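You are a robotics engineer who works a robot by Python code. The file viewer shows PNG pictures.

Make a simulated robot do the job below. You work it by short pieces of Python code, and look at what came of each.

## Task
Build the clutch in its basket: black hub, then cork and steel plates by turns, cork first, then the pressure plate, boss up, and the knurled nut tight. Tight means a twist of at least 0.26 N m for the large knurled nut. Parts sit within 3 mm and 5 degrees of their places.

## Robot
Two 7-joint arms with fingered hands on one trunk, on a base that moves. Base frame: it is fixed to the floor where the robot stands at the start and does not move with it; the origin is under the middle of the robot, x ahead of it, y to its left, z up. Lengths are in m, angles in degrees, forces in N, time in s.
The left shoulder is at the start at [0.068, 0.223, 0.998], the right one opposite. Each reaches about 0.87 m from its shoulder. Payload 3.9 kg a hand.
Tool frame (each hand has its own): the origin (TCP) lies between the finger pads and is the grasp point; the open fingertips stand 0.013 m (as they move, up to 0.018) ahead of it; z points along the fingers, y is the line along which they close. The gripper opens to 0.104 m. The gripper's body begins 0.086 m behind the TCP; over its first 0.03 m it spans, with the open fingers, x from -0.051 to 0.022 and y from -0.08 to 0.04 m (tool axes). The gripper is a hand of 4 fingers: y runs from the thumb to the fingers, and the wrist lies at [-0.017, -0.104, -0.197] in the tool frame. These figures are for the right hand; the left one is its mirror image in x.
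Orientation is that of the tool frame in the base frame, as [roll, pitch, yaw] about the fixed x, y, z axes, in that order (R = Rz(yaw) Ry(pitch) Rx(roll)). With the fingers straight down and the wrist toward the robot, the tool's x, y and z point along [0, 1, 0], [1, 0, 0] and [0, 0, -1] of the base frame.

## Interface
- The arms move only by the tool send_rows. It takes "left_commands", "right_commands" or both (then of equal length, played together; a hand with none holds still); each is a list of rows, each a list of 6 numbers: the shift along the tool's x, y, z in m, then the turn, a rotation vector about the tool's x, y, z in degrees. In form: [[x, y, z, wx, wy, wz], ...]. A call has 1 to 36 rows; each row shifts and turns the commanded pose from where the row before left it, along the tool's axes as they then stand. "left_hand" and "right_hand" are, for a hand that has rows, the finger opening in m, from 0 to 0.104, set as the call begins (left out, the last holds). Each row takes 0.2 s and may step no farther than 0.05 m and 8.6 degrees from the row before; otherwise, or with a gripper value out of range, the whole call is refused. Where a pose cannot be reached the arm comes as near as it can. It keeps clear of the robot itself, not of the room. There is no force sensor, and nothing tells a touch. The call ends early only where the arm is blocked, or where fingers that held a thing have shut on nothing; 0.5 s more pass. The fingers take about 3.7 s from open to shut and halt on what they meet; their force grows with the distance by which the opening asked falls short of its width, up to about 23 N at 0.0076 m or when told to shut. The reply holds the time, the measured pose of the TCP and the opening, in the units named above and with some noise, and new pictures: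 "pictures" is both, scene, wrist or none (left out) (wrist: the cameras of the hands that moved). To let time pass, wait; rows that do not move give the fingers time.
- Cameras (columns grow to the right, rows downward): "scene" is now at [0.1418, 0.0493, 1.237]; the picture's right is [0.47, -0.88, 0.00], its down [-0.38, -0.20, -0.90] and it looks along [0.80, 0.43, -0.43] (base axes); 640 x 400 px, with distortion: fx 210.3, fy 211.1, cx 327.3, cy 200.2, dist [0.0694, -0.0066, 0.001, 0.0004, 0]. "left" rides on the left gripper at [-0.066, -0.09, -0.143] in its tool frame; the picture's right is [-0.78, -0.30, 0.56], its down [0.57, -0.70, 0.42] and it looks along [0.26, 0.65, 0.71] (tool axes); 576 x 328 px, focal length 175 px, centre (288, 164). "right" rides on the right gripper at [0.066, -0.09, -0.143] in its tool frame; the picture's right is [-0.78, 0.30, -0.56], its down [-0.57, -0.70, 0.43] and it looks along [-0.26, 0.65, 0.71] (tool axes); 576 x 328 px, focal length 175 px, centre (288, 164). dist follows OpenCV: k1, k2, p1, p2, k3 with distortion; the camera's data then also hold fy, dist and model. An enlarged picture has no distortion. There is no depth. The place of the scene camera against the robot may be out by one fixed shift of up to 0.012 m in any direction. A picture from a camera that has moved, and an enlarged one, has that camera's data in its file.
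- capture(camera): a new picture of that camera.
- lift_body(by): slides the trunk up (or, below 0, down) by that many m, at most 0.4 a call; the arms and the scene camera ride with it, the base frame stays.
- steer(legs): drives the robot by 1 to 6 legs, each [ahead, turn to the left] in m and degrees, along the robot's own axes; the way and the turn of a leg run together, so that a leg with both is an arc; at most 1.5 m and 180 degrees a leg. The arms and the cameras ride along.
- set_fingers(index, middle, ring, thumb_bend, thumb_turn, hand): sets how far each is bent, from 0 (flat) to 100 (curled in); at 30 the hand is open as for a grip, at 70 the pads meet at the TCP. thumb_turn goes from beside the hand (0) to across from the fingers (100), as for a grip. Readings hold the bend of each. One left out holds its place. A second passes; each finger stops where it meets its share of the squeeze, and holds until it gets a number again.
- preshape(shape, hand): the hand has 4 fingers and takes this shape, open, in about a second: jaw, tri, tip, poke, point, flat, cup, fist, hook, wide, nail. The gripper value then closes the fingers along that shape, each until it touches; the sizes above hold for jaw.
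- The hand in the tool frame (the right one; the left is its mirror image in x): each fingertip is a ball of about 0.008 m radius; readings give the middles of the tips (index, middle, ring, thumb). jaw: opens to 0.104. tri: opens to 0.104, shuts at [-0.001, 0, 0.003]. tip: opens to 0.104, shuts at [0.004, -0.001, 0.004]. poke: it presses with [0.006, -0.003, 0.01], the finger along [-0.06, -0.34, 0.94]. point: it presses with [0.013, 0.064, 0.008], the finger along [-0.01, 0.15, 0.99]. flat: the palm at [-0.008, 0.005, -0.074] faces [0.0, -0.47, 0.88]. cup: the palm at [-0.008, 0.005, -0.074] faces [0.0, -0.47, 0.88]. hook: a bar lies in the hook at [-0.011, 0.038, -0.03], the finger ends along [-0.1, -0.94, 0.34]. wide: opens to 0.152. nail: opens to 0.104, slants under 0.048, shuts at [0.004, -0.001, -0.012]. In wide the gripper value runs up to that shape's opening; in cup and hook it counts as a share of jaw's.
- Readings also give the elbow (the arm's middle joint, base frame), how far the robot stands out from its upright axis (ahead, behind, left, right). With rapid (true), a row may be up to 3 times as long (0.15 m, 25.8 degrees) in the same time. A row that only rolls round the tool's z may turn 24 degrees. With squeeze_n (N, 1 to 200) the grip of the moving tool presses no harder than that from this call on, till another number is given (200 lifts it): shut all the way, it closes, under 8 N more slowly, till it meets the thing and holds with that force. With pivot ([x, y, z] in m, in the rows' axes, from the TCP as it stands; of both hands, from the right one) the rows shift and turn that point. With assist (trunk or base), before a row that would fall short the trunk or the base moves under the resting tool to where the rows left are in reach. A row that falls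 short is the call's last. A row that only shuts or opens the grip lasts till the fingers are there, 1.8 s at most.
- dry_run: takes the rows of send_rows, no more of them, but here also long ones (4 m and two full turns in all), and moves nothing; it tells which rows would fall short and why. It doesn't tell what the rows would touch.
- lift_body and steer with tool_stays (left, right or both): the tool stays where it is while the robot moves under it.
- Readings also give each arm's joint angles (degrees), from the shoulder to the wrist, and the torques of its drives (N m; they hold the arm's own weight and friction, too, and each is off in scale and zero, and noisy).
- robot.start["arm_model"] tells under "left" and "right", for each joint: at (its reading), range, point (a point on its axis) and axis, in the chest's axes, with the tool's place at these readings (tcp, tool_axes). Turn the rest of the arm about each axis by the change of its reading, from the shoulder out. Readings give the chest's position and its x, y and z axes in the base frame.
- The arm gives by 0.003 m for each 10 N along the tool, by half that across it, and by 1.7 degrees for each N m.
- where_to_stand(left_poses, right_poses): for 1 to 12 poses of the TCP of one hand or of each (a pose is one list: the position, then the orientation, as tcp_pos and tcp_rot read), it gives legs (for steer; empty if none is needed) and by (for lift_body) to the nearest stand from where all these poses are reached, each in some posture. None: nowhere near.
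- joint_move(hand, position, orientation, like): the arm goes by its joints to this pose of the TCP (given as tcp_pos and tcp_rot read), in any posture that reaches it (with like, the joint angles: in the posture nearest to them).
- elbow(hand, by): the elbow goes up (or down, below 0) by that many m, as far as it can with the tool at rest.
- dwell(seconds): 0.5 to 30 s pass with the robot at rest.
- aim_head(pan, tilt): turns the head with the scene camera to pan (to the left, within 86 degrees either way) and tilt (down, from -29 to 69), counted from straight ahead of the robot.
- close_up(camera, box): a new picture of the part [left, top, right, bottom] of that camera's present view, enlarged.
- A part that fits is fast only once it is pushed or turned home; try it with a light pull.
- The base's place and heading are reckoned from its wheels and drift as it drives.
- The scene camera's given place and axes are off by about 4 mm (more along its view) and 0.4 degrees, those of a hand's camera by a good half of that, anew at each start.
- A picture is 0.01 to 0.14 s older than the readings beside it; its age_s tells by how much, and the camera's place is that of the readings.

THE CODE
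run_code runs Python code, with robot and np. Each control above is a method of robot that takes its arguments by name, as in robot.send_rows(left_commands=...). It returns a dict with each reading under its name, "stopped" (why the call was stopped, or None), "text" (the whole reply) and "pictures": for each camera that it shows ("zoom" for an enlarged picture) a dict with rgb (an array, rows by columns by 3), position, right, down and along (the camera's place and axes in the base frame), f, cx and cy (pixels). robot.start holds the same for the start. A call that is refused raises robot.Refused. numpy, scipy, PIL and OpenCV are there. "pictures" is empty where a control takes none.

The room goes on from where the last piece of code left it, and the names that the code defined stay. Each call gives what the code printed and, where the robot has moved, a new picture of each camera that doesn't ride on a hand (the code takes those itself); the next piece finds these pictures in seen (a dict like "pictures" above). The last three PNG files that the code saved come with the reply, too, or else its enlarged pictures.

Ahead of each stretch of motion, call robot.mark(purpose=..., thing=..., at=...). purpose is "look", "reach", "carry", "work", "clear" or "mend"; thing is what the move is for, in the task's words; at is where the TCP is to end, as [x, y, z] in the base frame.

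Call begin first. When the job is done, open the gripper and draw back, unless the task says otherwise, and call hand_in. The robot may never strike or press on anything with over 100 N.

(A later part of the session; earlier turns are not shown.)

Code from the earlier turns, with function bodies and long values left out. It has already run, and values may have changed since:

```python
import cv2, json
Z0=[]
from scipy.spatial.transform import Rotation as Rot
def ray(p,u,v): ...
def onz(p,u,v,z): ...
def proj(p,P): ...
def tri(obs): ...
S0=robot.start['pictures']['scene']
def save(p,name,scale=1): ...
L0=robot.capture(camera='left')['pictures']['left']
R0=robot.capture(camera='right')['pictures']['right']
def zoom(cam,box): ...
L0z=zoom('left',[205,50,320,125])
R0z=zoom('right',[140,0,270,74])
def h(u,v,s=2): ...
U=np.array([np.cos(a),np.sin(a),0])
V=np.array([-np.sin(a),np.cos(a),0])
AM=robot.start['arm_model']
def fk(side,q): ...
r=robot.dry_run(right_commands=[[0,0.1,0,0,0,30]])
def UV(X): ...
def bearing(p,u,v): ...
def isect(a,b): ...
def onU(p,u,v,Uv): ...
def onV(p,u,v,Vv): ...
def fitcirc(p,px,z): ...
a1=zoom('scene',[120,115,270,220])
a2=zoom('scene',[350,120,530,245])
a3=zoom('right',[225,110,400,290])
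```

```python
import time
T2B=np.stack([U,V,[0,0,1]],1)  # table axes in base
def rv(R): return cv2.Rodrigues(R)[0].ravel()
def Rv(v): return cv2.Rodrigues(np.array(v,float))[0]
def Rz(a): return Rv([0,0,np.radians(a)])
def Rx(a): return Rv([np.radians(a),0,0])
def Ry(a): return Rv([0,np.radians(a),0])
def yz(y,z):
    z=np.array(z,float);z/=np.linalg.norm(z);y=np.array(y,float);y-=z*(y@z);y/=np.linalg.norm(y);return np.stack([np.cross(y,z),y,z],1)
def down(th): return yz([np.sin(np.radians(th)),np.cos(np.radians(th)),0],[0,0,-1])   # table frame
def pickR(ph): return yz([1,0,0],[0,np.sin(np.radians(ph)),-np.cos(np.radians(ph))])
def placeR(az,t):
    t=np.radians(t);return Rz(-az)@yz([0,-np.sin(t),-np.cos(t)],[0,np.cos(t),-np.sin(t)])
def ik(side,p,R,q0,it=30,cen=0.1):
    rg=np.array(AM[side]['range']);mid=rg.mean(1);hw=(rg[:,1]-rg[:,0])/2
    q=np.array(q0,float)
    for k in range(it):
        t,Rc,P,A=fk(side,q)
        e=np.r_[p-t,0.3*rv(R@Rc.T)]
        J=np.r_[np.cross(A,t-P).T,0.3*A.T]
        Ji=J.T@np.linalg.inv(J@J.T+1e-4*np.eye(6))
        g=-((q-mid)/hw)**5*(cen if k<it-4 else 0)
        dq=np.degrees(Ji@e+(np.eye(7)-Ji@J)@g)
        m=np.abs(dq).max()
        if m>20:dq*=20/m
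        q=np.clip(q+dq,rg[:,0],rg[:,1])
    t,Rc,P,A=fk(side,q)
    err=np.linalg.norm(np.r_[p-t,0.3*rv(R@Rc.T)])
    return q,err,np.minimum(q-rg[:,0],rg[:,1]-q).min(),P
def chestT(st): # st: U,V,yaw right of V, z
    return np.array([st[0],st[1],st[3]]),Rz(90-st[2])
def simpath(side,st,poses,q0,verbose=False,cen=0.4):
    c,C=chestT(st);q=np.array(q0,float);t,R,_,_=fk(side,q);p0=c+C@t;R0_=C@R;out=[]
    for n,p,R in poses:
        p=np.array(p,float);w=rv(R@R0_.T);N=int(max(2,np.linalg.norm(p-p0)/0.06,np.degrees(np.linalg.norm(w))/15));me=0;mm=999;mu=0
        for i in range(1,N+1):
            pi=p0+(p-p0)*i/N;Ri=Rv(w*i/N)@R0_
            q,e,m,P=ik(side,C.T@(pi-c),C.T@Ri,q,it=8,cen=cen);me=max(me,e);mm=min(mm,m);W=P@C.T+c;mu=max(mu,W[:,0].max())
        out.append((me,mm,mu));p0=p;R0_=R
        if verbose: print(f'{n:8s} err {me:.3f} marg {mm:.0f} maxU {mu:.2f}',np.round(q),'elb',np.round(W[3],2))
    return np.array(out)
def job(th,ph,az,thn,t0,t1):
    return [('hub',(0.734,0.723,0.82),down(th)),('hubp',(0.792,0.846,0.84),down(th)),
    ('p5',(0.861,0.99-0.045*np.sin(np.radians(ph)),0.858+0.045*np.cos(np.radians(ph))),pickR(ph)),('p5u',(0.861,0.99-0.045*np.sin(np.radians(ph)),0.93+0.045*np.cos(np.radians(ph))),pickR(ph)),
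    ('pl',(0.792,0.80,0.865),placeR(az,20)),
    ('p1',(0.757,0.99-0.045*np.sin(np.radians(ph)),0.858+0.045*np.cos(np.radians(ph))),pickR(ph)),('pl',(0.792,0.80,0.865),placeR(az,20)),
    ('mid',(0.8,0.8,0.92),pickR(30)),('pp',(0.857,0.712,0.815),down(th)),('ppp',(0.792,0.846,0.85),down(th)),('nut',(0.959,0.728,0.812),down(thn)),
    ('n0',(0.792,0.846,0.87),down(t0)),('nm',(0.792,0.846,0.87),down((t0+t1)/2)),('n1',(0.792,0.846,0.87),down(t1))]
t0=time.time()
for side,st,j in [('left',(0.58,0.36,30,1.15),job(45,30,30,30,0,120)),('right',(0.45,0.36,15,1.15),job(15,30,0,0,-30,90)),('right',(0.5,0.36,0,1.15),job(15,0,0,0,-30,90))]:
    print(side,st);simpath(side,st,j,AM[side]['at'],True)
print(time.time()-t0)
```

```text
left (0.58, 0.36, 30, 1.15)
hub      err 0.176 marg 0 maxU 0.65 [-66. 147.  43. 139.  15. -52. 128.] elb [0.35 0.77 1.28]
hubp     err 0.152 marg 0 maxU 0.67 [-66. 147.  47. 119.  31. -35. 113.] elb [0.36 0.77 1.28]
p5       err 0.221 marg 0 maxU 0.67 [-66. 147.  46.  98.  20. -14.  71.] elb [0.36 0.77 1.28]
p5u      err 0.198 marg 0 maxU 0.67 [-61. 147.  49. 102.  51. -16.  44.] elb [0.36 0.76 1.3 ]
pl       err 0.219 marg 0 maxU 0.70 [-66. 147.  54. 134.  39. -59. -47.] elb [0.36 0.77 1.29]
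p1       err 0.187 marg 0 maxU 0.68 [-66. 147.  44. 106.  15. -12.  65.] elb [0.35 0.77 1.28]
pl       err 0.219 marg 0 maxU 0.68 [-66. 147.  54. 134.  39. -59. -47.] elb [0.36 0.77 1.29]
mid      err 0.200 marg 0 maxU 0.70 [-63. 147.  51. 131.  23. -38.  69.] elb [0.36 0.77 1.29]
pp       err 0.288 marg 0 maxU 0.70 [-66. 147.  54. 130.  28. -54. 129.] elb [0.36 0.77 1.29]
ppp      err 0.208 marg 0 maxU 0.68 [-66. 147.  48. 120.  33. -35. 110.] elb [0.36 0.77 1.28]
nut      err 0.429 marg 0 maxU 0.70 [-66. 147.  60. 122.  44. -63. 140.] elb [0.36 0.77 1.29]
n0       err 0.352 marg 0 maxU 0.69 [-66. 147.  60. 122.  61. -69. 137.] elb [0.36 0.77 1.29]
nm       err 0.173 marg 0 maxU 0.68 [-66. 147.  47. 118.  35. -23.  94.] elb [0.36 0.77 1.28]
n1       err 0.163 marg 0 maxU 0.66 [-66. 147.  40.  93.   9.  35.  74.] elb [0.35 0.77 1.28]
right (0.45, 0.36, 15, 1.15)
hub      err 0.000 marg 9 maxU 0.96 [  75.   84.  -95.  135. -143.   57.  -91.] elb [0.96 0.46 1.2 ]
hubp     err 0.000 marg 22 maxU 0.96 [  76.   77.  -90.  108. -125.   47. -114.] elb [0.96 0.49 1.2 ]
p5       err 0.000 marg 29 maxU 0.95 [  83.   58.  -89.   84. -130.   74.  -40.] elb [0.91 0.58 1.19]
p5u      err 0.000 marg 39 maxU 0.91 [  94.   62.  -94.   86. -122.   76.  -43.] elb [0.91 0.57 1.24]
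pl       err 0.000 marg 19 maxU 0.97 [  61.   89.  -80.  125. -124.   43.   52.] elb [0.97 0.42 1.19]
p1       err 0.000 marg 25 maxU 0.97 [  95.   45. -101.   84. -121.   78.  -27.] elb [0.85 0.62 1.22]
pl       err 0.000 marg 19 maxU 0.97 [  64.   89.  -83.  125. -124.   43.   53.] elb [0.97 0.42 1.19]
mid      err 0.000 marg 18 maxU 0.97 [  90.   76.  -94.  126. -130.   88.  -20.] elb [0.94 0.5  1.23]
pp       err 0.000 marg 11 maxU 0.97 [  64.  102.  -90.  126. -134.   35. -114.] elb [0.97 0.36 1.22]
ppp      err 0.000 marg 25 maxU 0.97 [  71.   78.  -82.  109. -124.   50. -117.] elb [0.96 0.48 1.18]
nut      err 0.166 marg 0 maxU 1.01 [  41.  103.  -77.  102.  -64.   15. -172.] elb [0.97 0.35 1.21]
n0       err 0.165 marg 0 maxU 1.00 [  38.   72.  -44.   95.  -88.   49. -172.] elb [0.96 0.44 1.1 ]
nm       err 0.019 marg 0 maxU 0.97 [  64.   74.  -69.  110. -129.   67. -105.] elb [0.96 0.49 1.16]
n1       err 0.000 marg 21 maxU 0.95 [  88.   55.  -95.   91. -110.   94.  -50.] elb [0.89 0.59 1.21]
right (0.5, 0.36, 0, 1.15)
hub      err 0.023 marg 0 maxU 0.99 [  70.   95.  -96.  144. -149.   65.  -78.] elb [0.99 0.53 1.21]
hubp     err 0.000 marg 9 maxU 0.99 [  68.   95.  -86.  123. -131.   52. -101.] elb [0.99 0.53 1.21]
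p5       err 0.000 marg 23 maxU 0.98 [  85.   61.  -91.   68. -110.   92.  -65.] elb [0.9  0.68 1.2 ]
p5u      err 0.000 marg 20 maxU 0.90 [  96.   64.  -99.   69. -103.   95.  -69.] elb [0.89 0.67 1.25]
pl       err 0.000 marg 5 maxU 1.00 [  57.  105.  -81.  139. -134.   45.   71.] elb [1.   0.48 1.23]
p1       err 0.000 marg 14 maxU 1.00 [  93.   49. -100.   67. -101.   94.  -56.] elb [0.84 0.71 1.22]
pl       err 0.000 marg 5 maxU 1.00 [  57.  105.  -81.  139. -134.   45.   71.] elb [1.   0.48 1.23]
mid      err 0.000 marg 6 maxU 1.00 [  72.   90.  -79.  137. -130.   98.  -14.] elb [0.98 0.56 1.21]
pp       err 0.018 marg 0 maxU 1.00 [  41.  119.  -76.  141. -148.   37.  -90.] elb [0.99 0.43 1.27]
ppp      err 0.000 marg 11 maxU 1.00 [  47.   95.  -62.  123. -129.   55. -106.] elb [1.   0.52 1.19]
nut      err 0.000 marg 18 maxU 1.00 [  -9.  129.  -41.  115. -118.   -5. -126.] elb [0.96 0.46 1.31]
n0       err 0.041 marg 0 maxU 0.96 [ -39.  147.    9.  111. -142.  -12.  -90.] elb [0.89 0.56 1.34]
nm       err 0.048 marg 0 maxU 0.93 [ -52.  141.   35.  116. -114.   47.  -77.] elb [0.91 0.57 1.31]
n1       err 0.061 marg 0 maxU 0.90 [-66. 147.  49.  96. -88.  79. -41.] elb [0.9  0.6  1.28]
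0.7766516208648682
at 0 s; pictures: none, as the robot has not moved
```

```python
def ik(side,p,R,q0,it=30,cen=0.1,low=0.0):
    rg=np.array(AM[side]['range']);mid=rg.mean(1);hw=(rg[:,1]-rg[:,0])/2
    q=np.array(q0,float)
    for k in range(it):
        t,Rc,P,A=fk(side,q)
        e=np.r_[p-t,0.3*rv(R@Rc.T)]
        J=np.r_[np.cross(A,t-P).T,0.3*A.T]
        g=-((q-mid)/hw)**5*cen
        g[:3]-=low*np.cross(A[:3],P[3]-P[:3])[:,2]
        if k>=it-3:g*=0
        free=np.ones(7)
        for _ in range(2):
            Jf=J*free
            Ji=Jf.T@np.linalg.inv(Jf@Jf.T+2e-4*np.eye(6))
            dq=np.degrees(Ji@e+(np.eye(7)-Ji@Jf)@(g*free))*free
            bad=((q<=rg[:,0])&(dq<0))|((q>=rg[:,1])&(dq>0))
            if not bad.any():break
            free[bad]=0
        m=np.abs(dq).max()
        if m>12:dq*=12/m
        q=np.clip(q+dq,rg[:,0],rg[:,1])
    t,Rc,P,A=fk(side,q)
    err=np.linalg.norm(np.r_[p-t,0.3*rv(R@Rc.T)])
    return q,err,np.minimum(q-rg[:,0],rg[:,1]-q).min(),P
rng=np.random.default_rng(0)
def allsol(side,st,p,R,n=25):
    c,C=chestT(st);rg=np.array(AM[side]['range']);S=[]
    for i in range(n):
        q0=rng.uniform(rg[:,0],rg[:,1])*0.7
        q,e,m,P=ik(side,C.T@(np.array(p)-c),C.T@R,q0,it=40,cen=0.2,low=0.1)
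        if e<0.002 and not any(np.abs(q-s[0]).max()<25 for s in S):S.append((q,m,P[3]@C.T+c))
    return sorted(S,key=lambda s:-s[1])
st=(0.55,0.33,30,1.2)
for n,p,R in job(60,30,30,45,30,150):
    print(n)
    for q,m,e in allsol('left',st,p,R)[:3]:print('    ',np.round(q),round(m),np.round(e,2))
simpath('left',st,job(60,30,30,45,30,150),AM['left']['at'],True,cen=0.05);
```

```text
hub
     [ -7.  10. -38. 124.  -1. -75.   8.] 20 [0.36 0.51 0.91]
     [  74.   57.  -95.  120. -144.   47. -107.] 20 [0.37 0.8  1.2 ]
     [  38.   55.  -59.  120. -145.   58. -136.] 19 [0.3  0.75 1.08]
hubp
     [ 36.  42. -56. 107.  31. -59.  38.] 37 [0.35 0.74 1.03]
     [  97.   47. -117.   92. -114.   22. -122.] 30 [0.45 0.8  1.27]
     [ 14.  -2. -21. 102.   6. -77.  -4.] 21 [0.46 0.57 0.93]
p5
     [ 60.  40. -71.  87.  38. -43.   5.] 57 [0.42 0.79 1.11]
     [  88.   43. -111.   87.   37.  -23.   39.] 36 [0.45 0.8  1.23]
     [ 37.  10. -27.  82.  19. -62. -32.] 33 [0.48 0.69 0.99]
p5u
     [ 56.  37. -53.  91.  40. -57.  -7.] 53 [0.42 0.78 1.09]
     [ 86.  49. -96.  93.  51. -34.  19.] 51 [0.43 0.81 1.24]
     [ 41.   7. -20.  86.  18. -73. -35.] 30 [0.5  0.69 1.  ]
pl
     [  32.   30.  -66.  114.    8.  -89. -103.] 26 [0.39 0.7  0.99]
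     [  10.    6.  -48.  109.  -14.  -89. -131.] 26 [0.42 0.57 0.92]
     [ 63.  41. -93. 118.  26. -78. -76.] 26 [0.42 0.79 1.12]
p1
     [ 43.  53. -56. 104.  37. -46.  -4.] 40 [0.32 0.77 1.09]
     [ 23.  15. -18. 100.  22. -69. -41.] 38 [0.42 0.66 0.95]
     [  30.   34.  -19.   88. -136.   59.  133.] 28 [0.36 0.72 1.01]
pl
     [ 49.  39. -81. 117.  20. -83. -86.] 27 [0.4  0.76 1.06]
     [  79.   41. -108.  119.   32.  -70.  -64.] 25 [0.45 0.8  1.18]
     [  62.   40.  -76.  107. -144.   78.   84.] 20 [0.42 0.79 1.12]
mid
     [  98.   52. -102.  113. -136.   43. -141.] 28 [0.42 0.8  1.29]
     [ 20.  21. -43. 120.   8. -77. -12.] 24 [0.39 0.65 0.95]
     [  97.   54. -119.  124.   17.  -44.   64.] 20 [0.41 0.8  1.28]
pp
     [ 39.  29. -71. 108.  15. -67.  57.] 36 [0.41 0.72 1.01]
     [  77.   35.  -92.   97. -137.   50. -111.] 27 [0.48 0.8  1.17]
     [  3. -11. -39. 100. -12. -73.   8.] 12 [0.47 0.5  0.92]
ppp
     [ 20.  17. -32. 105.  18. -74.  13.] 39 [0.4  0.64 0.94]
     [ 42.  47. -62. 109.  34. -57.  43.] 35 [0.35 0.76 1.06]
     [  61.   53.  -72.   94. -122.   44. -147.] 25 [0.37 0.8  1.15]
nut
     [  83.   13.  -93.   69. -129.   53. -104.] 35 [0.58 0.75 1.17]
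     [ 44.   5. -65.  79.   9. -72.  63.] 28 [0.53 0.67 1.  ]
     [  23.  -17.  -21.   79.  164.   70. -163.] 0 [0.55 0.56 0.96]
n0
     [ 51.  45. -72. 111.  25. -75.  82.] 33 [0.38 0.78 1.09]
     [ 18.   6. -33. 103.  -8. -85.  39.] 29 [0.45 0.61 0.93]
     [  64.   48.  -70.   99. -138.   69. -109.] 26 [0.39 0.8  1.15]
nm
     [ 36.  40. -44. 105.  58. -63.  -7.] 39 [0.36 0.74 1.03]
     [ 56.  54. -69. 107.  69. -44.   4.] 37 [0.35 0.79 1.13]
     [ 24.  12. -20. 101.  38. -84. -25.] 31 [0.43 0.65 0.95]
n1
     [ 74.  38. -90.  55. -45.  72.  76.] 43 [0.46 0.8  1.16]
     [ 66.  38. -66.  75. 113. -76. -79.] 39 [0.44 0.79 1.14]
     [ 60.  33. -60.  52. -72.  83.  82.] 32 [0.46 0.78 1.1 ]
hub      err 0.096 marg 0 maxU 0.60 [-66. 147.  33. 134.   1. -25. 117.] elb [0.32 0.74 1.33]
hubp     err 0.125 marg 0 maxU 0.62 [-66. 147.  40. 122.  21. -17.  99.] elb [0.32 0.74 1.33]
p5       err 0.168 marg 0 maxU 0.64 [-66. 147.  45. 110.  14.  -9.  64.] elb [0.33 0.74 1.33]
p5u      err 0.149 marg 0 maxU 0.67 [-66. 147.  53. 111.  39. -14.  42.] elb [0.33 0.74 1.34]
pl       err 0.142 marg 0 maxU 0.67 [-66. 147.  46. 138.  37. -38. -67.] elb [0.33 0.74 1.33]
p1       err 0.131 marg 0 maxU 0.64 [-66. 147.  39. 107.   2.  -7.  75.] elb [0.32 0.74 1.33]
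pl       err 0.142 marg 0 maxU 0.64 [-66. 147.  46. 138.  37. -38. -67.] elb [0.33 0.74 1.33]
mid      err 0.135 marg 0 maxU 0.65 [-66. 147.  48. 129.  14. -27.  67.] elb [0.33 0.74 1.33]
pp       err 0.186 marg 0 maxU 0.64 [-66. 147.  43. 134.  14. -24. 109.] elb [0.32 0.74 1.33]
ppp      err 0.149 marg 0 maxU 0.63 [-66. 147.  41. 122.  24. -17.  97.] elb [0.32 0.74 1.33]
nut      err 0.273 marg 0 maxU 0.65 [-66. 147.  46. 131.  21. -24. 115.] elb [0.33 0.74 1.33]
n0       err 0.219 marg 0 maxU 0.64 [-66. 147.  46. 127.  35. -36. 114.] elb [0.33 0.74 1.33]
nm       err 0.111 marg 0 maxU 0.63 [-66. 147.  47. 121.  78.  -6.  22.] elb [0.33 0.74 1.33]
n1       err 0.166 marg 0 maxU 0.63 [-66. 147.  60. 111. 151. -39. -92.] elb [0.33 0.74 1.34]
at 0 s; pictures: none, as the robot has not moved
```

```python
def simpath(side,st,poses,q0,verbose=False,cen=0.1,low=0.1,jump=True):
    c,C=chestT(st);q=np.array(q0,float)
    if jump: q=ik(side,C.T@(np.array(poses[0][1])-c),C.T@poses[0][2],q,it=30,cen=cen,low=low)[0]
    t,R,_,_=fk(side,q);p0=c+C@t;R0_=C@R;out=[]
    for n,p,R in poses:
        p=np.array(p,float);w=rv(R@R0_.T);N=int(max(2,np.linalg.norm(p-p0)/0.06,np.degrees(np.linalg.norm(w))/15));me=0;mm=999;mu=0
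        for i in range(1,N+1):
            pi=p0+(p-p0)*i/N;Ri=Rv(w*i/N)@R0_
            q,e,m,P=ik(side,C.T@(pi-c),C.T@Ri,q,it=7,cen=cen,low=low);me=max(me,e);mm=min(mm,m);W=P@C.T+c;mu=max(mu,W[:,0].max())
        out.append((me,mm,mu,q[3]));p0=p;R0_=R
        if verbose: print(f'{n:8s} err {me:.3f} marg {mm:.0f} maxU {mu:.2f}',np.round(q),'elb',np.round(W[3],2))
    return np.array(out)
qL=[36,42,-56,107,31,-59,38];res=[]
JB=job(90,0,60,60,0,160)
for u0 in (0.5,0.55,0.6):
  for v0 in (0.3,0.35,0.39):
    for yw in (15,25,35,45):
      for zc in (1.1,1.2,1.28):
        o=simpath('left',(u0,v0,yw,zc),JB,qL);res.append((o[:,0].max(),o[:,1].min(),o[:,3].min(),u0,v0,yw,zc))
res=np.array(res);ok=res[res[:,0]<0.002];print(ok[np.argsort(-ok[:,1])][:25])
```

```text
[[ 0.     15.4513 71.2764  0.6     0.3    45.      1.28  ]
 [ 0.     14.204  60.4666  0.55    0.3    45.      1.28  ]
 [ 0.     13.8857 86.4352  0.6     0.35   45.      1.28  ]
 [ 0.     13.3424 55.3544  0.6     0.3    35.      1.28  ]
 [ 0.     12.9598 73.9488  0.5     0.35   45.      1.2   ]
 [ 0.     12.9071 43.1593  0.5     0.3    45.      1.28  ]
 [ 0.     12.697  77.3978  0.55    0.35   45.      1.28  ]
 [ 0.     12.584  71.3713  0.55    0.35   35.      1.2   ]
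 [ 0.     12.3067 56.3994  0.5     0.3    45.      1.2   ]
 [ 0.     12.1411 51.7169  0.55    0.3    35.      1.2   ]
 [ 0.     11.9853 74.2707  0.6     0.35   35.      1.28  ]
 [ 0.     11.9538 67.1202  0.6     0.35   25.      1.2   ]
 [ 0.     11.7452 43.0443  0.6     0.3    25.      1.2   ]
 [ 0.     11.6526 82.0148  0.55    0.39   45.      1.28  ]
 [ 0.     11.6304 92.7115  0.6     0.39   45.      1.28  ]
 [ 0.     11.2647 65.6325  0.5     0.35   45.      1.28  ]
 [ 0.     11.0684 34.6252  0.55    0.3    35.      1.28  ]
 [ 0.     11.0616 84.4724  0.6     0.39   35.      1.28  ]
 [ 0.     10.3666 69.6662  0.55    0.3    45.      1.2   ]
 [ 0.     10.1895 82.2667  0.5     0.39   45.      1.2   ]
 [ 0.     10.04   69.4655  0.5     0.39   45.      1.28  ]
 [ 0.      9.9124 57.1628  0.5     0.35   35.      1.2   ]
 [ 0.      9.8423 65.5489  0.6     0.3    35.      1.2   ]
 [ 0.      9.672  62.5375  0.55    0.35   35.      1.28  ]
 [ 0.      9.3067 82.4774  0.55    0.39   35.      1.2   ]]
at 0 s; pictures: none, as the robot has not moved
```

```python
ST=(0.55,0.33,33,1.2)
simpath('left',ST,JB,qL,True)
from scipy.optimize import minimize
CAMT={'right':(np.array([0.066,-0.09,-0.143]),np.array([[-0.78,0.30,-0.56],[-0.57,-0.70,0.43],[-0.26,0.65,0.71]]).T),
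      'left':(np.array([-0.066,-0.09,-0.143]),np.array([[-0.78,-0.30,0.56],[0.57,-0.70,0.42],[0.26,0.65,0.71]]).T)}
HP=np.array([[0.012,0.07,0.01],[-0.045,0.07,0.01],[0,-0.07,0.01],[0.08,-0.09,-0.143],[-0.05,0.04,-0.08]])
c,C=chestT(ST)
def parkcost(q,verbose=False):
    t,R,P,A=fk('right',q);H=HP@R.T+t;Hw=H@C.T+c;Pw=P@C.T+c
    pen=lambda x:np.sum(np.maximum(x,0)**2)
    cost=1e4*(pen(Hw[:,0]-0.93)+pen(Pw[:,0]-0.88)+pen(Hw[:,1]-0.57)+pen(P[3,1]+0.25)+pen(0.24-H[:,0])+pen(P[5:,1]+0.17)+pen(Hw[:,2]-1.02))
    cp=c+C@(t+R@CAMT['right'][0]);CR=C@R@CAMT['right'][1];uv=[]
    for X in [(0.79,0.846,0.84),(0.8,0.99,0.92),(0.73,0.72,0.81),(0.96,0.73,0.81)]:
        d=CR.T@(np.array(X)-cp);d[2]=max(d[2],0.05);u=288+175*d[0]/d[2];v=164+175*d[1]/d[2];uv.append((u,v))
    uv=np.array(uv)
    cost+=1e-3*(pen(uv[:,0]-270-np.maximum(0,110-uv[:,1])*2)+pen(40-uv[:,0])+pen(25-uv[:,1])+pen(uv[:,1]-300))+1e3*pen(0.93-cp[2])
    rg=np.array(AM['right']['range']);cost+=np.sum(((q-rg.mean(1))/(rg[:,1]-rg[:,0])*2)**8)*2+1e-5*np.sum((q-AM['right']['at'])**2)
    if verbose:print(np.round(q),round(cost,2),'cam',cp,'tcp',c+C@t,'chest-rel',t,'elb',P[3],np.round(uv).tolist())
    return cost
sol=[]
rg=np.array(AM['right']['range'])
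for q0 in ([-30,10,-20,120,-90,40,-110],[-20,10,-20,130,-150,50,-110],[-30,10,-20,120,0,-50,0],[0,10,-20,110,-60,20,-60],[-30,20,-20,130,-120,30,-140]):
    o=minimize(parkcost,q0,bounds=rg,method='L-BFGS-B');sol.append(o.x);parkcost(o.x,True)
```

```text
hub      err 0.000 marg 16 maxU 0.66 [ 14.  49. -48. 128.  38. -58.   7.] elb [0.28 0.69 1.01]
hubp     err 0.000 marg 26 maxU 0.72 [ 31.  42. -42. 105.  56. -60.  -8.] elb [0.36 0.74 1.02]
p5       err 0.000 marg 51 maxU 0.79 [ 58.  28. -38.  61.  72. -64. -30.] elb [0.49 0.78 1.09]
p5u      err 0.000 marg 43 maxU 0.79 [ 61.  30. -35.  66.  72. -72. -26.] elb [0.49 0.79 1.11]
pl       err 0.000 marg 19 maxU 0.79 [  35.   53.  -70.  125.   22.  -64. -122.] elb [0.33 0.76 1.06]
p1       err 0.000 marg 20 maxU 0.72 [ 38.  27. -13.  80.  57. -81. -35.] elb [0.43 0.74 1.02]
pl       err 0.000 marg 19 maxU 0.72 [  27.   48.  -61.  125.   21.  -68. -129.] elb [0.32 0.73 1.02]
mid      err 0.000 marg 19 maxU 0.73 [  7.  -0. -31. 120.  -4. -80. -34.] elb [0.45 0.55 0.92]
pp       err 0.000 marg 18 maxU 0.79 [  8.  -5. -31. 104.  14. -79. -22.] elb [0.47 0.54 0.92]
ppp      err 0.000 marg 24 maxU 0.75 [ 19.   8. -15. 102.  33. -85. -30.] elb [0.45 0.63 0.94]
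nut      err 0.000 marg 13 maxU 0.89 [ 24. -10. -39.  80.  -6. -68.  22.] elb [0.54 0.57 0.95]
n0       err 0.000 marg 16 maxU 0.85 [ 18.  -4. -29.  95. -29. -96.  61.] elb [0.5  0.58 0.93]
nm       err 0.000 marg 24 maxU 0.76 [ 20.  19. -23. 107.  35. -79.  -9.] elb [0.41 0.66 0.95]
n1       err 0.000 marg 13 maxU 0.78 [  48.   24.  -32.   74.   83. -102.  -84.] elb [0.48 0.76 1.05]
[-36.  45. -19. 121. -96.  40. -86.] 0.61 cam [0.9122 0.4701 0.928 ] tcp [0.7782 0.5489 0.8345] chest-rel [ 0.3078 -0.0721 -0.3655] elb [-0.0716 -0.4093 -0.1768] [[129.0, 168.0], [40.0, 187.0], [210.0, 190.0], [81.0, 25.0]]
[-36.  45. -19. 121. -96.  40. -86.] 0.61 cam [0.9122 0.4701 0.928 ] tcp [0.7782 0.5489 0.8345] chest-rel [ 0.3079 -0.0721 -0.3655] elb [-0.0716 -0.4093 -0.1768] [[129.0, 168.0], [40.0, 187.0], [210.0, 190.0], [81.0, 25.0]]
[-38.  55. -36. 126. -12. -10. 111.] 1.43 cam [0.8386 0.4225 0.9262] tcp [0.824  0.5142 0.7705] chest-rel [ 0.3038 -0.1295 -0.4295] elb [-0.07   -0.4388 -0.1414] [[161.0, 80.0], [121.0, 25.0], [157.0, 142.0], [267.0, 47.0]]
[-36.  45. -19. 121. -96.  40. -86.] 0.61 cam [0.9122 0.4701 0.928 ] tcp [0.7782 0.5489 0.8345] chest-rel [ 0.3078 -0.0721 -0.3655] elb [-0.0716 -0.4093 -0.1768] [[129.0, 168.0], [40.0, 187.0], [210.0, 190.0], [81.0, 25.0]]
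[-36.  45. -19. 121. -96.  40. -86.] 0.61 cam [0.9122 0.4701 0.928 ] tcp [0.7782 0.5489 0.8345] chest-rel [ 0.3078 -0.0721 -0.3655] elb [-0.0716 -0.4093 -0.1768] [[129.0, 168.0], [40.0, 187.0], [210.0, 190.0], [81.0, 25.0]]
at 0 s; pictures: none, as the robot has not moved
```

```python
ST=(0.55,0.33,35,1.24);c,C=chestT(ST)
HP=np.array([[0.012,0.09,0.03],[-0.045,0.09,0.03],[0,-0.07,0.01],[0.08,-0.09,-0.143],[-0.05,0.06,-0.08]])
o=minimize(parkcost,sol[0],bounds=rg,method='L-BFGS-B');qpark=o.x;parkcost(qpark,True)
def sweep(side,st,qa,qb):
    c,C=chestT(st)
    for s in np.linspace(0,1,9):
        q=np.array(qa)*(1-s)+np.array(qb)*s;t,R,P,A=fk(side,q)
        print(round(s,2),'tcp',np.round(c+C@t,2),'elb',np.round(c+C@P[3],2),'wr',np.round(c+C@P[5],2))
sweep('right',(0.23*U[0],0.23*V[0],70.5,1.24),AM['right']['at'],qpark)
qh=ik('left',C.T@(np.array([0.734,0.723,0.93])-c),C.T@down(90),qL,low=0.0)[0];print(qh)
sweep('left',ST,AM['left']['at'],qh)
```

```text
[-33.  47. -25. 114. -93.  33. -95.] 0.49 cam [0.9143 0.4503 0.929 ] tcp [0.7888 0.5316 0.8264] chest-rel [ 0.3021 -0.0799 -0.4136] elb [-0.0598 -0.4169 -0.177 ] [[127.0, 178.0], [40.0, 194.0], [203.0, 200.0], [92.0, 49.0]]
0.0 tcp [0.67 0.3  1.31] elb [ 0.63 -0.07  1.41] wr [0.58 0.25 1.5 ]
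0.12 tcp [0.68 0.31 1.21] elb [ 0.66 -0.09  1.33] wr [0.64 0.23 1.42]
0.25 tcp [0.67 0.3  1.13] elb [ 0.66 -0.12  1.24] wr [0.68 0.21 1.33]
0.38 tcp [0.65 0.29 1.05] elb [ 0.64 -0.16  1.16] wr [0.7  0.17 1.23]
0.5 tcp [0.63 0.27 1.  ] elb [ 0.6 -0.2  1.1] wr [0.7  0.12 1.15]
0.62 tcp [0.61 0.25 0.94] elb [ 0.54 -0.24  1.05] wr [0.67 0.07 1.07]
0.75 tcp [0.59 0.21 0.9 ] elb [ 0.46 -0.28  1.03] wr [0.63 0.02 1.  ]
0.88 tcp [0.56 0.16 0.86] elb [ 0.38 -0.31  1.03] wr [ 0.57 -0.04  0.96]
1.0 tcp [0.53 0.1  0.83] elb [ 0.3  -0.34  1.06] wr [ 0.5  -0.09  0.93]
[ 26.5974  64.8152 -51.6502 137.8892  46.4559 -55.0504  19.9119]
0.0 tcp [0.39 0.91 1.3 ] elb [0.17 0.68 1.21] wr [0.32 0.84 1.5 ]
0.12 tcp [0.43 0.94 1.25] elb [0.18 0.7  1.2 ] wr [0.36 0.87 1.45]
0.25 tcp [0.48 0.95 1.2 ] elb [0.19 0.71 1.19] wr [0.41 0.89 1.4 ]
0.38 tcp [0.53 0.95 1.15] elb [0.21 0.72 1.17] wr [0.46 0.89 1.35]
0.5 tcp [0.58 0.93 1.1 ] elb [0.22 0.72 1.16] wr [0.5  0.88 1.3 ]
0.62 tcp [0.63 0.9  1.05] elb [0.23 0.73 1.15] wr [0.55 0.86 1.25]
0.75 tcp [0.68 0.85 1.  ] elb [0.25 0.74 1.14] wr [0.58 0.83 1.2 ]
0.88 tcp [0.71 0.79 0.96] elb [0.26 0.75 1.13] wr [0.61 0.79 1.16]
1.0 tcp [0.73 0.72 0.93] elb [0.28 0.75 1.13] wr [0.63 0.74 1.13]
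at 0 s; pictures: none, as the robot has not moved
```

```python
def B(p): return T2B@np.array(p,float)
def eul(R): return Rot.from_matrix(R).as_euler('xyz',degrees=True)
def mat(e): return Rot.from_euler('xyz',e,degrees=True).as_matrix()
def fl(x): return [float(a) for a in x]
def chest(r): return np.array(r['chest position']),np.array(r['chest axes']).T
robot.mark(purpose='reach',thing='black hub',at=fl(B((0.734,0.723,0.82))))
r=robot.steer(legs=[[0.23,0]]);print(r['stopped'],r['robot x, y, heading'])
r=robot.lift_body(by=0.24);print(r['stopped'])
cc,CC=chest(r);t,R,_,_=fk('right',qpark)
r=robot.joint_move(hand='right',position=fl(cc+CC@t),orientation=fl(eul(CC@R)),like=fl(qpark))
print(r['text'])
```

```text
None [0.232, 0.0021, 0.2]
None
t: 10.5
left_tcp_pos: [0.6199, 0.4699, 1.2962]
left_tcp_rot: [180.0, 0.1, 90.0]
left_finger_gap: 0.1038
left_shape: jaw
left_bend: [30.0, 30.0, 30.0, 30.0, 98.0]
left_fingertips: [[-0.0114, 0.0588, 0.0018], [0.0104, 0.0599, 0.0036], [0.0358, 0.0595, 0.0006], [0.0001, -0.0598, 0.0003]]
left_joint angles: [-5.0, 79.7, 57.8, 119.2, 91.8, -106.9, 20.6]
left_joint torques: [5.16, 13.05, 6.29, -0.87, -0.84, 0.79, -0.02]
left_elbow: [0.3068, 0.5162, 1.2108]
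right_tcp_pos: [0.5338, -0.0772, 0.8235]
right_tcp_rot: [-91.1, -9.5, -17.4]
right_finger_gap: 0.1036
right_shape: jaw
right_bend: [30.0, 30.0, 30.0, 30.0, 98.0]
right_fingertips: [[0.0122, 0.0588, 0.0026], [-0.0109, 0.0594, 0.0038], [-0.0349, 0.0603, -0.0002], [0.0002, -0.0594, 0.0013]]
right_joint angles: [-32.4, 48.5, -26.1, 114.1, -91.4, 31.1, -95.1]
right_joint torques: [1.7, 6.54, 2.27, 5.79, 1.05, 0.14, -0.32]
right_elbow: [0.1774, -0.4215, 1.0609]
trunk travel left (down, up): [-0.69, 0.25]
robot x, y, heading: [0.2319, 0.0021, 0.2]
stands out: [0.465, 0.238, 0.577, 0.502]
chest position: [0.2333, 0.0016, 1.237]
chest axes: [[1.0, 0.0011, 0.0], [-0.0011, 1.0, -0.0001], [0.0, 0.0001, 1.0]]
head pan, tilt: [28.2, 25.4]
at 10 s; pictures: scene
```

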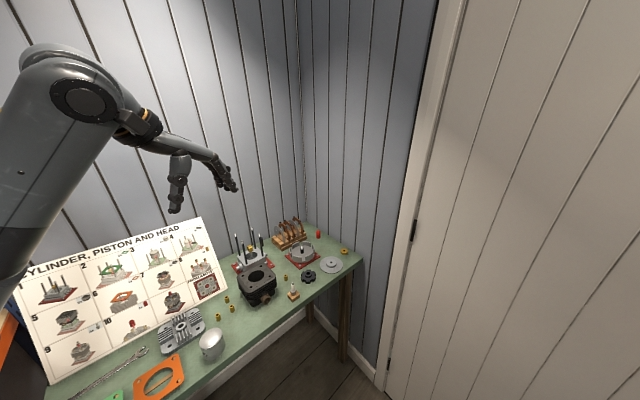

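```python
Z1=[zoom('scene',[262,212,322,252]),zoom('scene',[280,235,360,290])]
L1=robot.capture(camera='left')['pictures']['left']
robot.mark(purpose='reach',thing='black hub',at=fl(B((0.734,0.723,0.82))))
r=robot.steer(legs=[[0.422,35.3]]);print(r['stopped'],r['robot x, y, heading'])
r=robot.aim_head(pan=8,tilt=56)
print(r['text'])
save(Z1[0],'a.png',2);save(Z1[1],'b.png',2)
```

```text
None [0.6339, 0.1292, 35.8]
t: 15.0
left_tcp_pos: [0.6703, 0.7336, 1.2962]
left_tcp_rot: [-180.0, 0.0, 126.0]
left_finger_gap: 0.1038
left_shape: jaw
left_bend: [30.0, 30.0, 30.0, 30.0, 98.0]
left_fingertips: [[-0.0114, 0.0588, 0.0018], [0.0104, 0.0599, 0.0036], [0.0358, 0.0595, 0.0006], [0.0001, -0.0598, 0.0003]]
left_joint angles: [-4.9, 79.8, 57.8, 119.3, 91.8, -106.9, 20.7]
left_joint torques: [4.9, 12.96, 6.08, -0.85, -0.85, 0.76, -0.08]
left_elbow: [0.3857, 0.5843, 1.2075]
right_tcp_pos: [0.92, 0.2418, 0.8224]
right_tcp_rot: [-91.3, -9.5, 18.5]
right_finger_gap: 0.1036
right_shape: jaw
right_bend: [30.0, 30.0, 30.0, 30.0, 98.0]
right_fingertips: [[0.0122, 0.0588, 0.0026], [-0.0109, 0.0594, 0.0038], [-0.0349, 0.0603, -0.0002], [0.0002, -0.0594, 0.0013]]
right_joint angles: [-32.2, 48.7, -26.2, 114.1, -91.7, 31.2, -94.6]
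right_joint torques: [1.39, 6.12, 2.87, 5.1, 1.03, 0.02, -0.18]
right_elbow: [0.8312, -0.2457, 1.0615]
trunk travel left (down, up): [-0.69, 0.25]
robot x, y, heading: [0.6339, 0.1292, 35.9]
stands out: [0.465, 0.244, 0.577, 0.502]
chest position: [0.6287, 0.1284, 1.238]
chest axes: [[0.8105, 0.5858, -0.0001], [-0.5858, 0.8105, -0.0001], [0.0, 0.0001, 1.0]]
head pan, tilt: [8.0, 56.1]
at 15 s; pictures: scene, a.png, b.png
```

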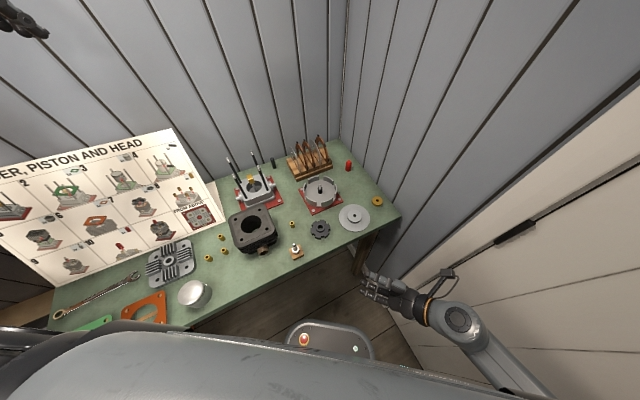

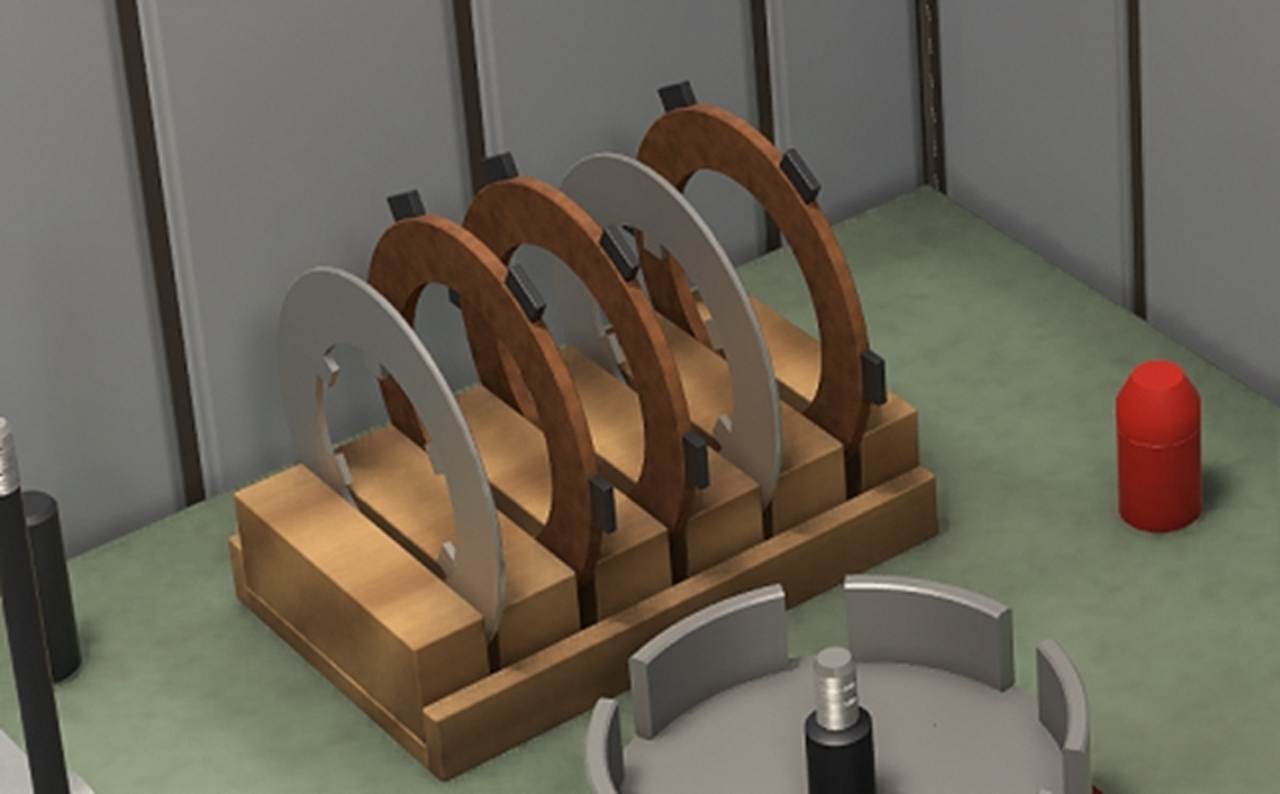

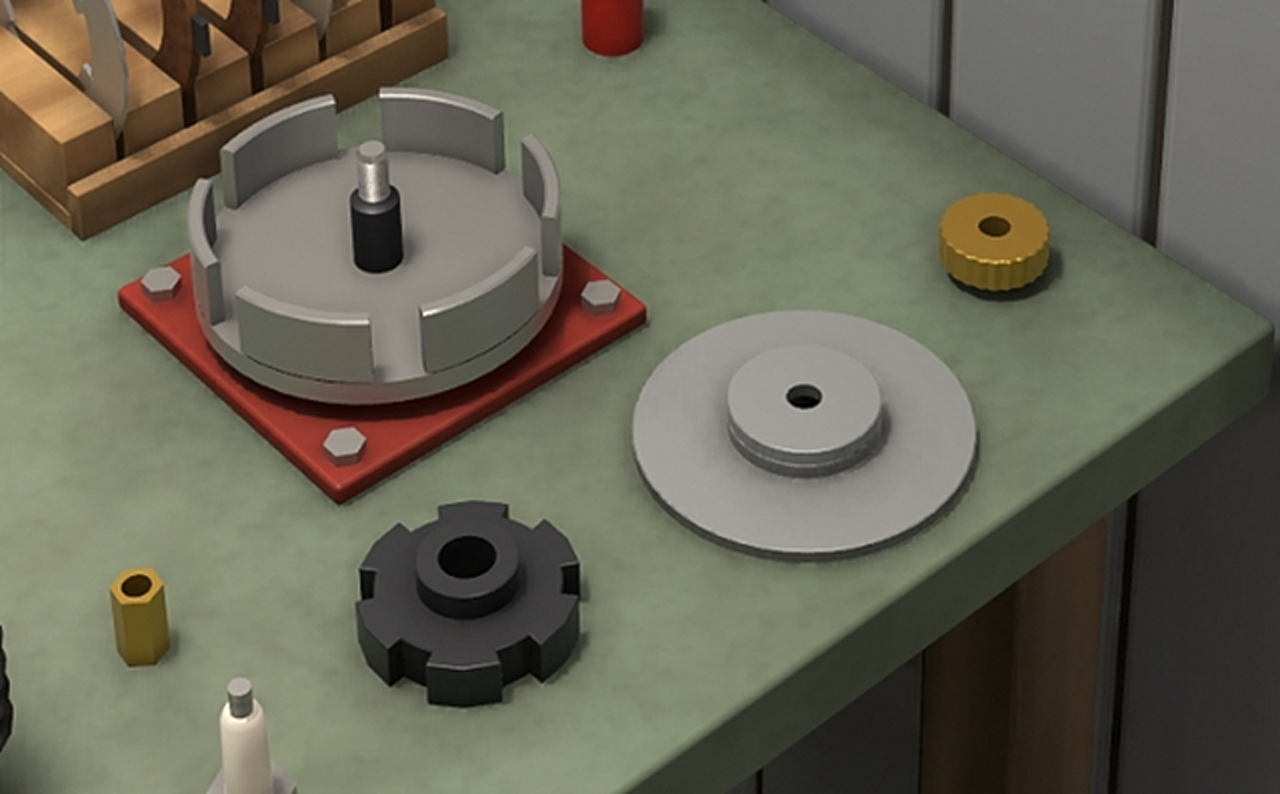

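```python
CAP={}
def cap(cam):
    CAP[cam]=robot.capture(camera=cam)['pictures'][cam];return CAP[cam]
def look(cam,P,w,fresh=True):
    """zoom of camera on table-frame point P, w metres wide"""
    p=cap(cam) if (fresh or cam not in CAP) else CAP[cam]
    X=B(P);u,v=proj(p,X)[0];d=(X-p['position'])@p['along'];hw=max(p['f']*w/2/d,8);H,W=p['rgb'].shape[:2];hh=hw*H/W
    hw=min(hw,W/2-1);hh=min(hh,H/2-1)
    u=np.clip(u,hw,W-hw);v=np.clip(v,hh,H-hh)
    return zoom(cam,[u-hw,v-hh,u+hw,v+hh])
Sb=look('scene',(0.792,0.846,0.835),0.22)
Sh=look('scene',(0.85,0.72,0.81),0.32)
Sr=look('scene',(0.81,0.99,0.86),0.26)
print(UV(Sb['position']),Sb['f'])
save(Sb,'a.png',2);save(Sh,'b.png',2);save(Sr,'c.png',2)
```

```text
[0.6132 0.4424 1.4269] 2132.8
at 15 s; pictures: a.png, b.png, c.png
```

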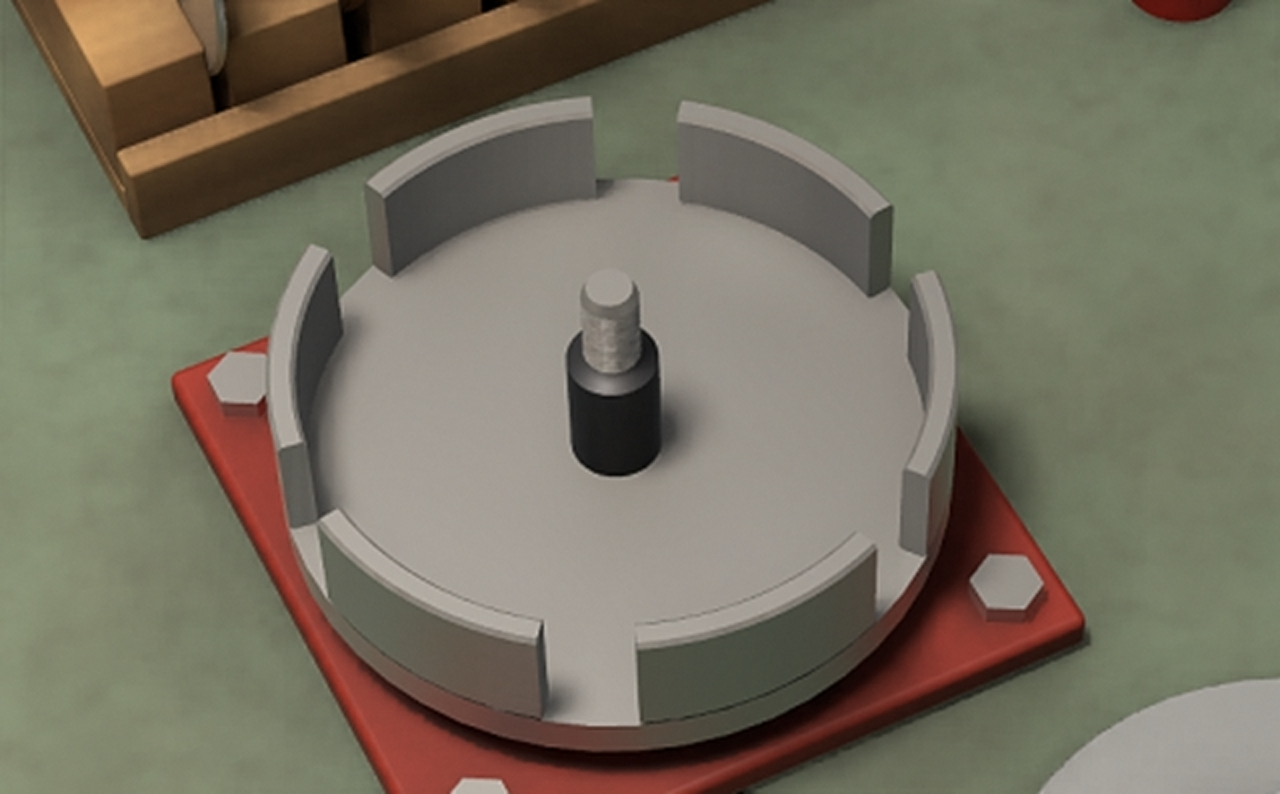

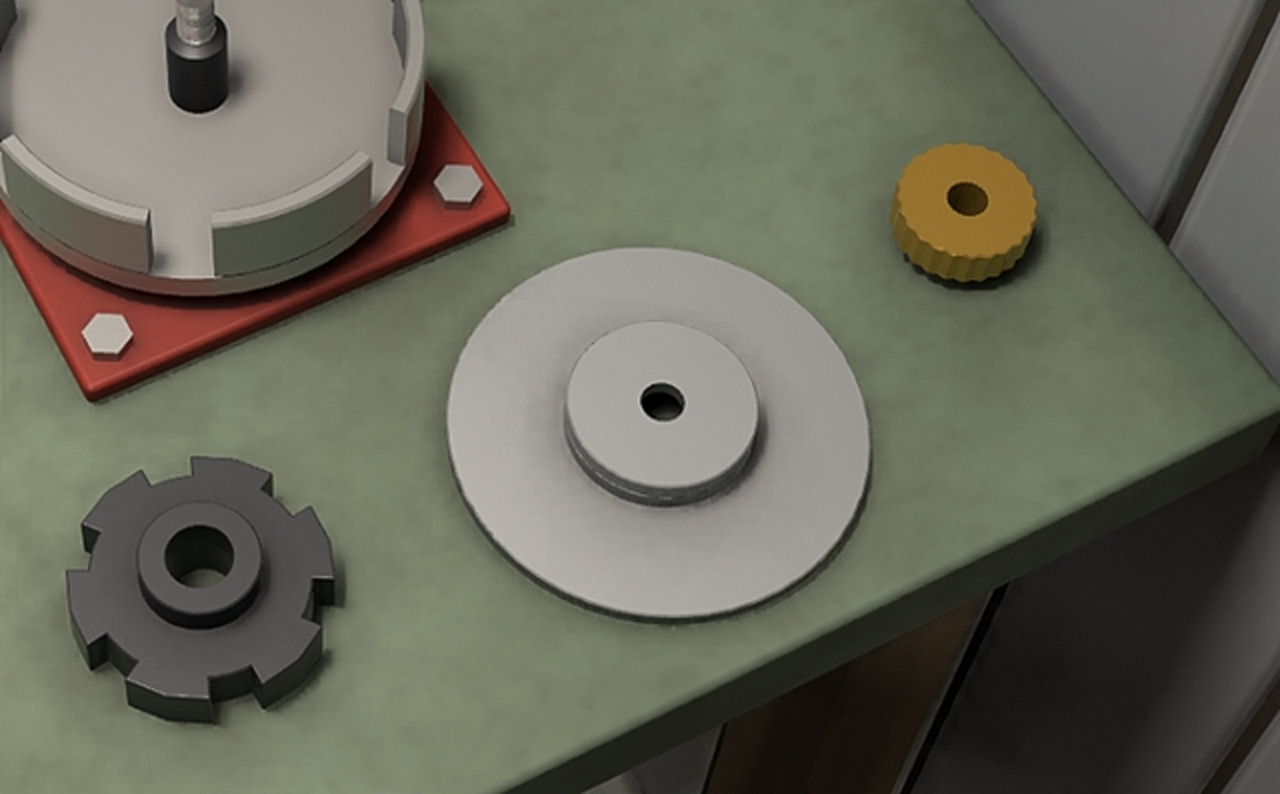

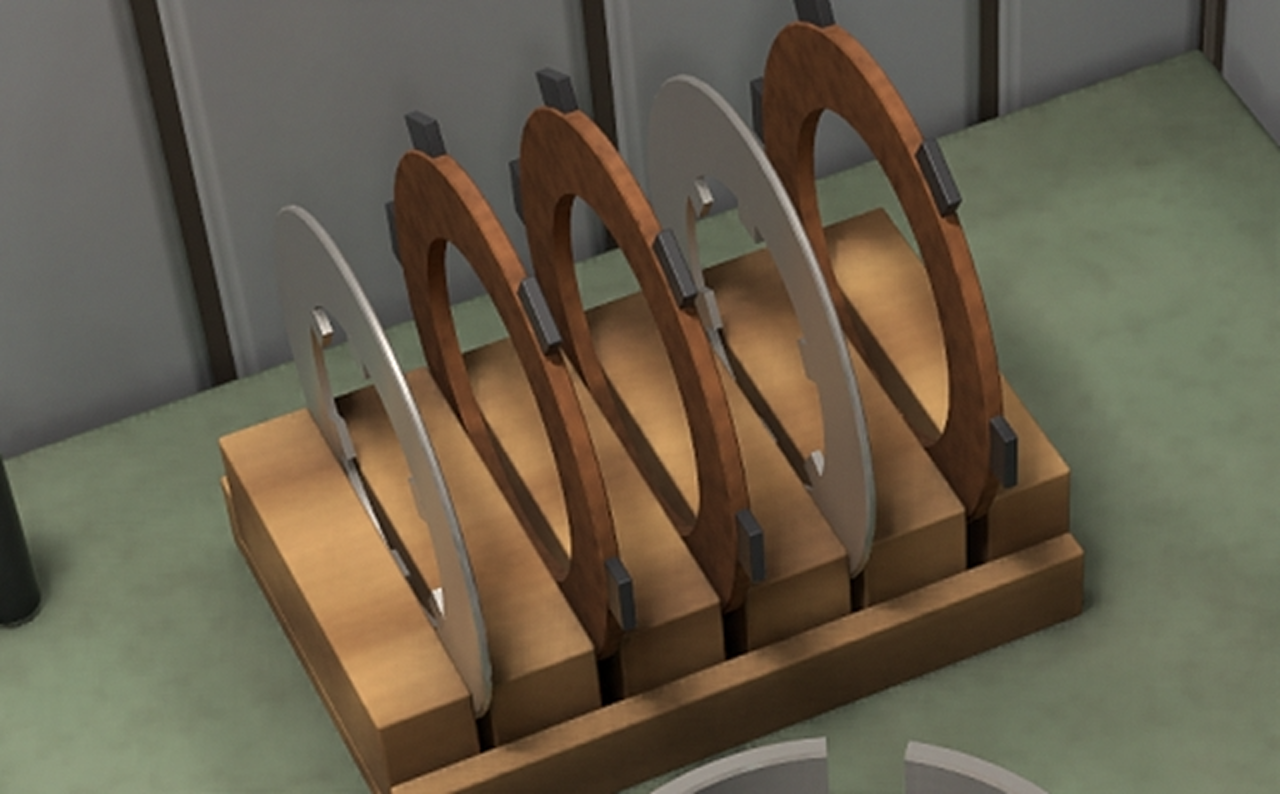

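```python
Rb=look('right',(0.792,0.846,0.85),0.24)
Rh=look('right',(0.85,0.72,0.81),0.5)
print(UV(Rb['position']),Rb['f'])
save(CAP['right'],'a.png',2);save(Rb,'b.png',2);save(Rh,'c.png',2)
```

```text
[0.9139 0.4537 0.9265] 719.1
at 15 s; pictures: a.png, b.png, c.png
```

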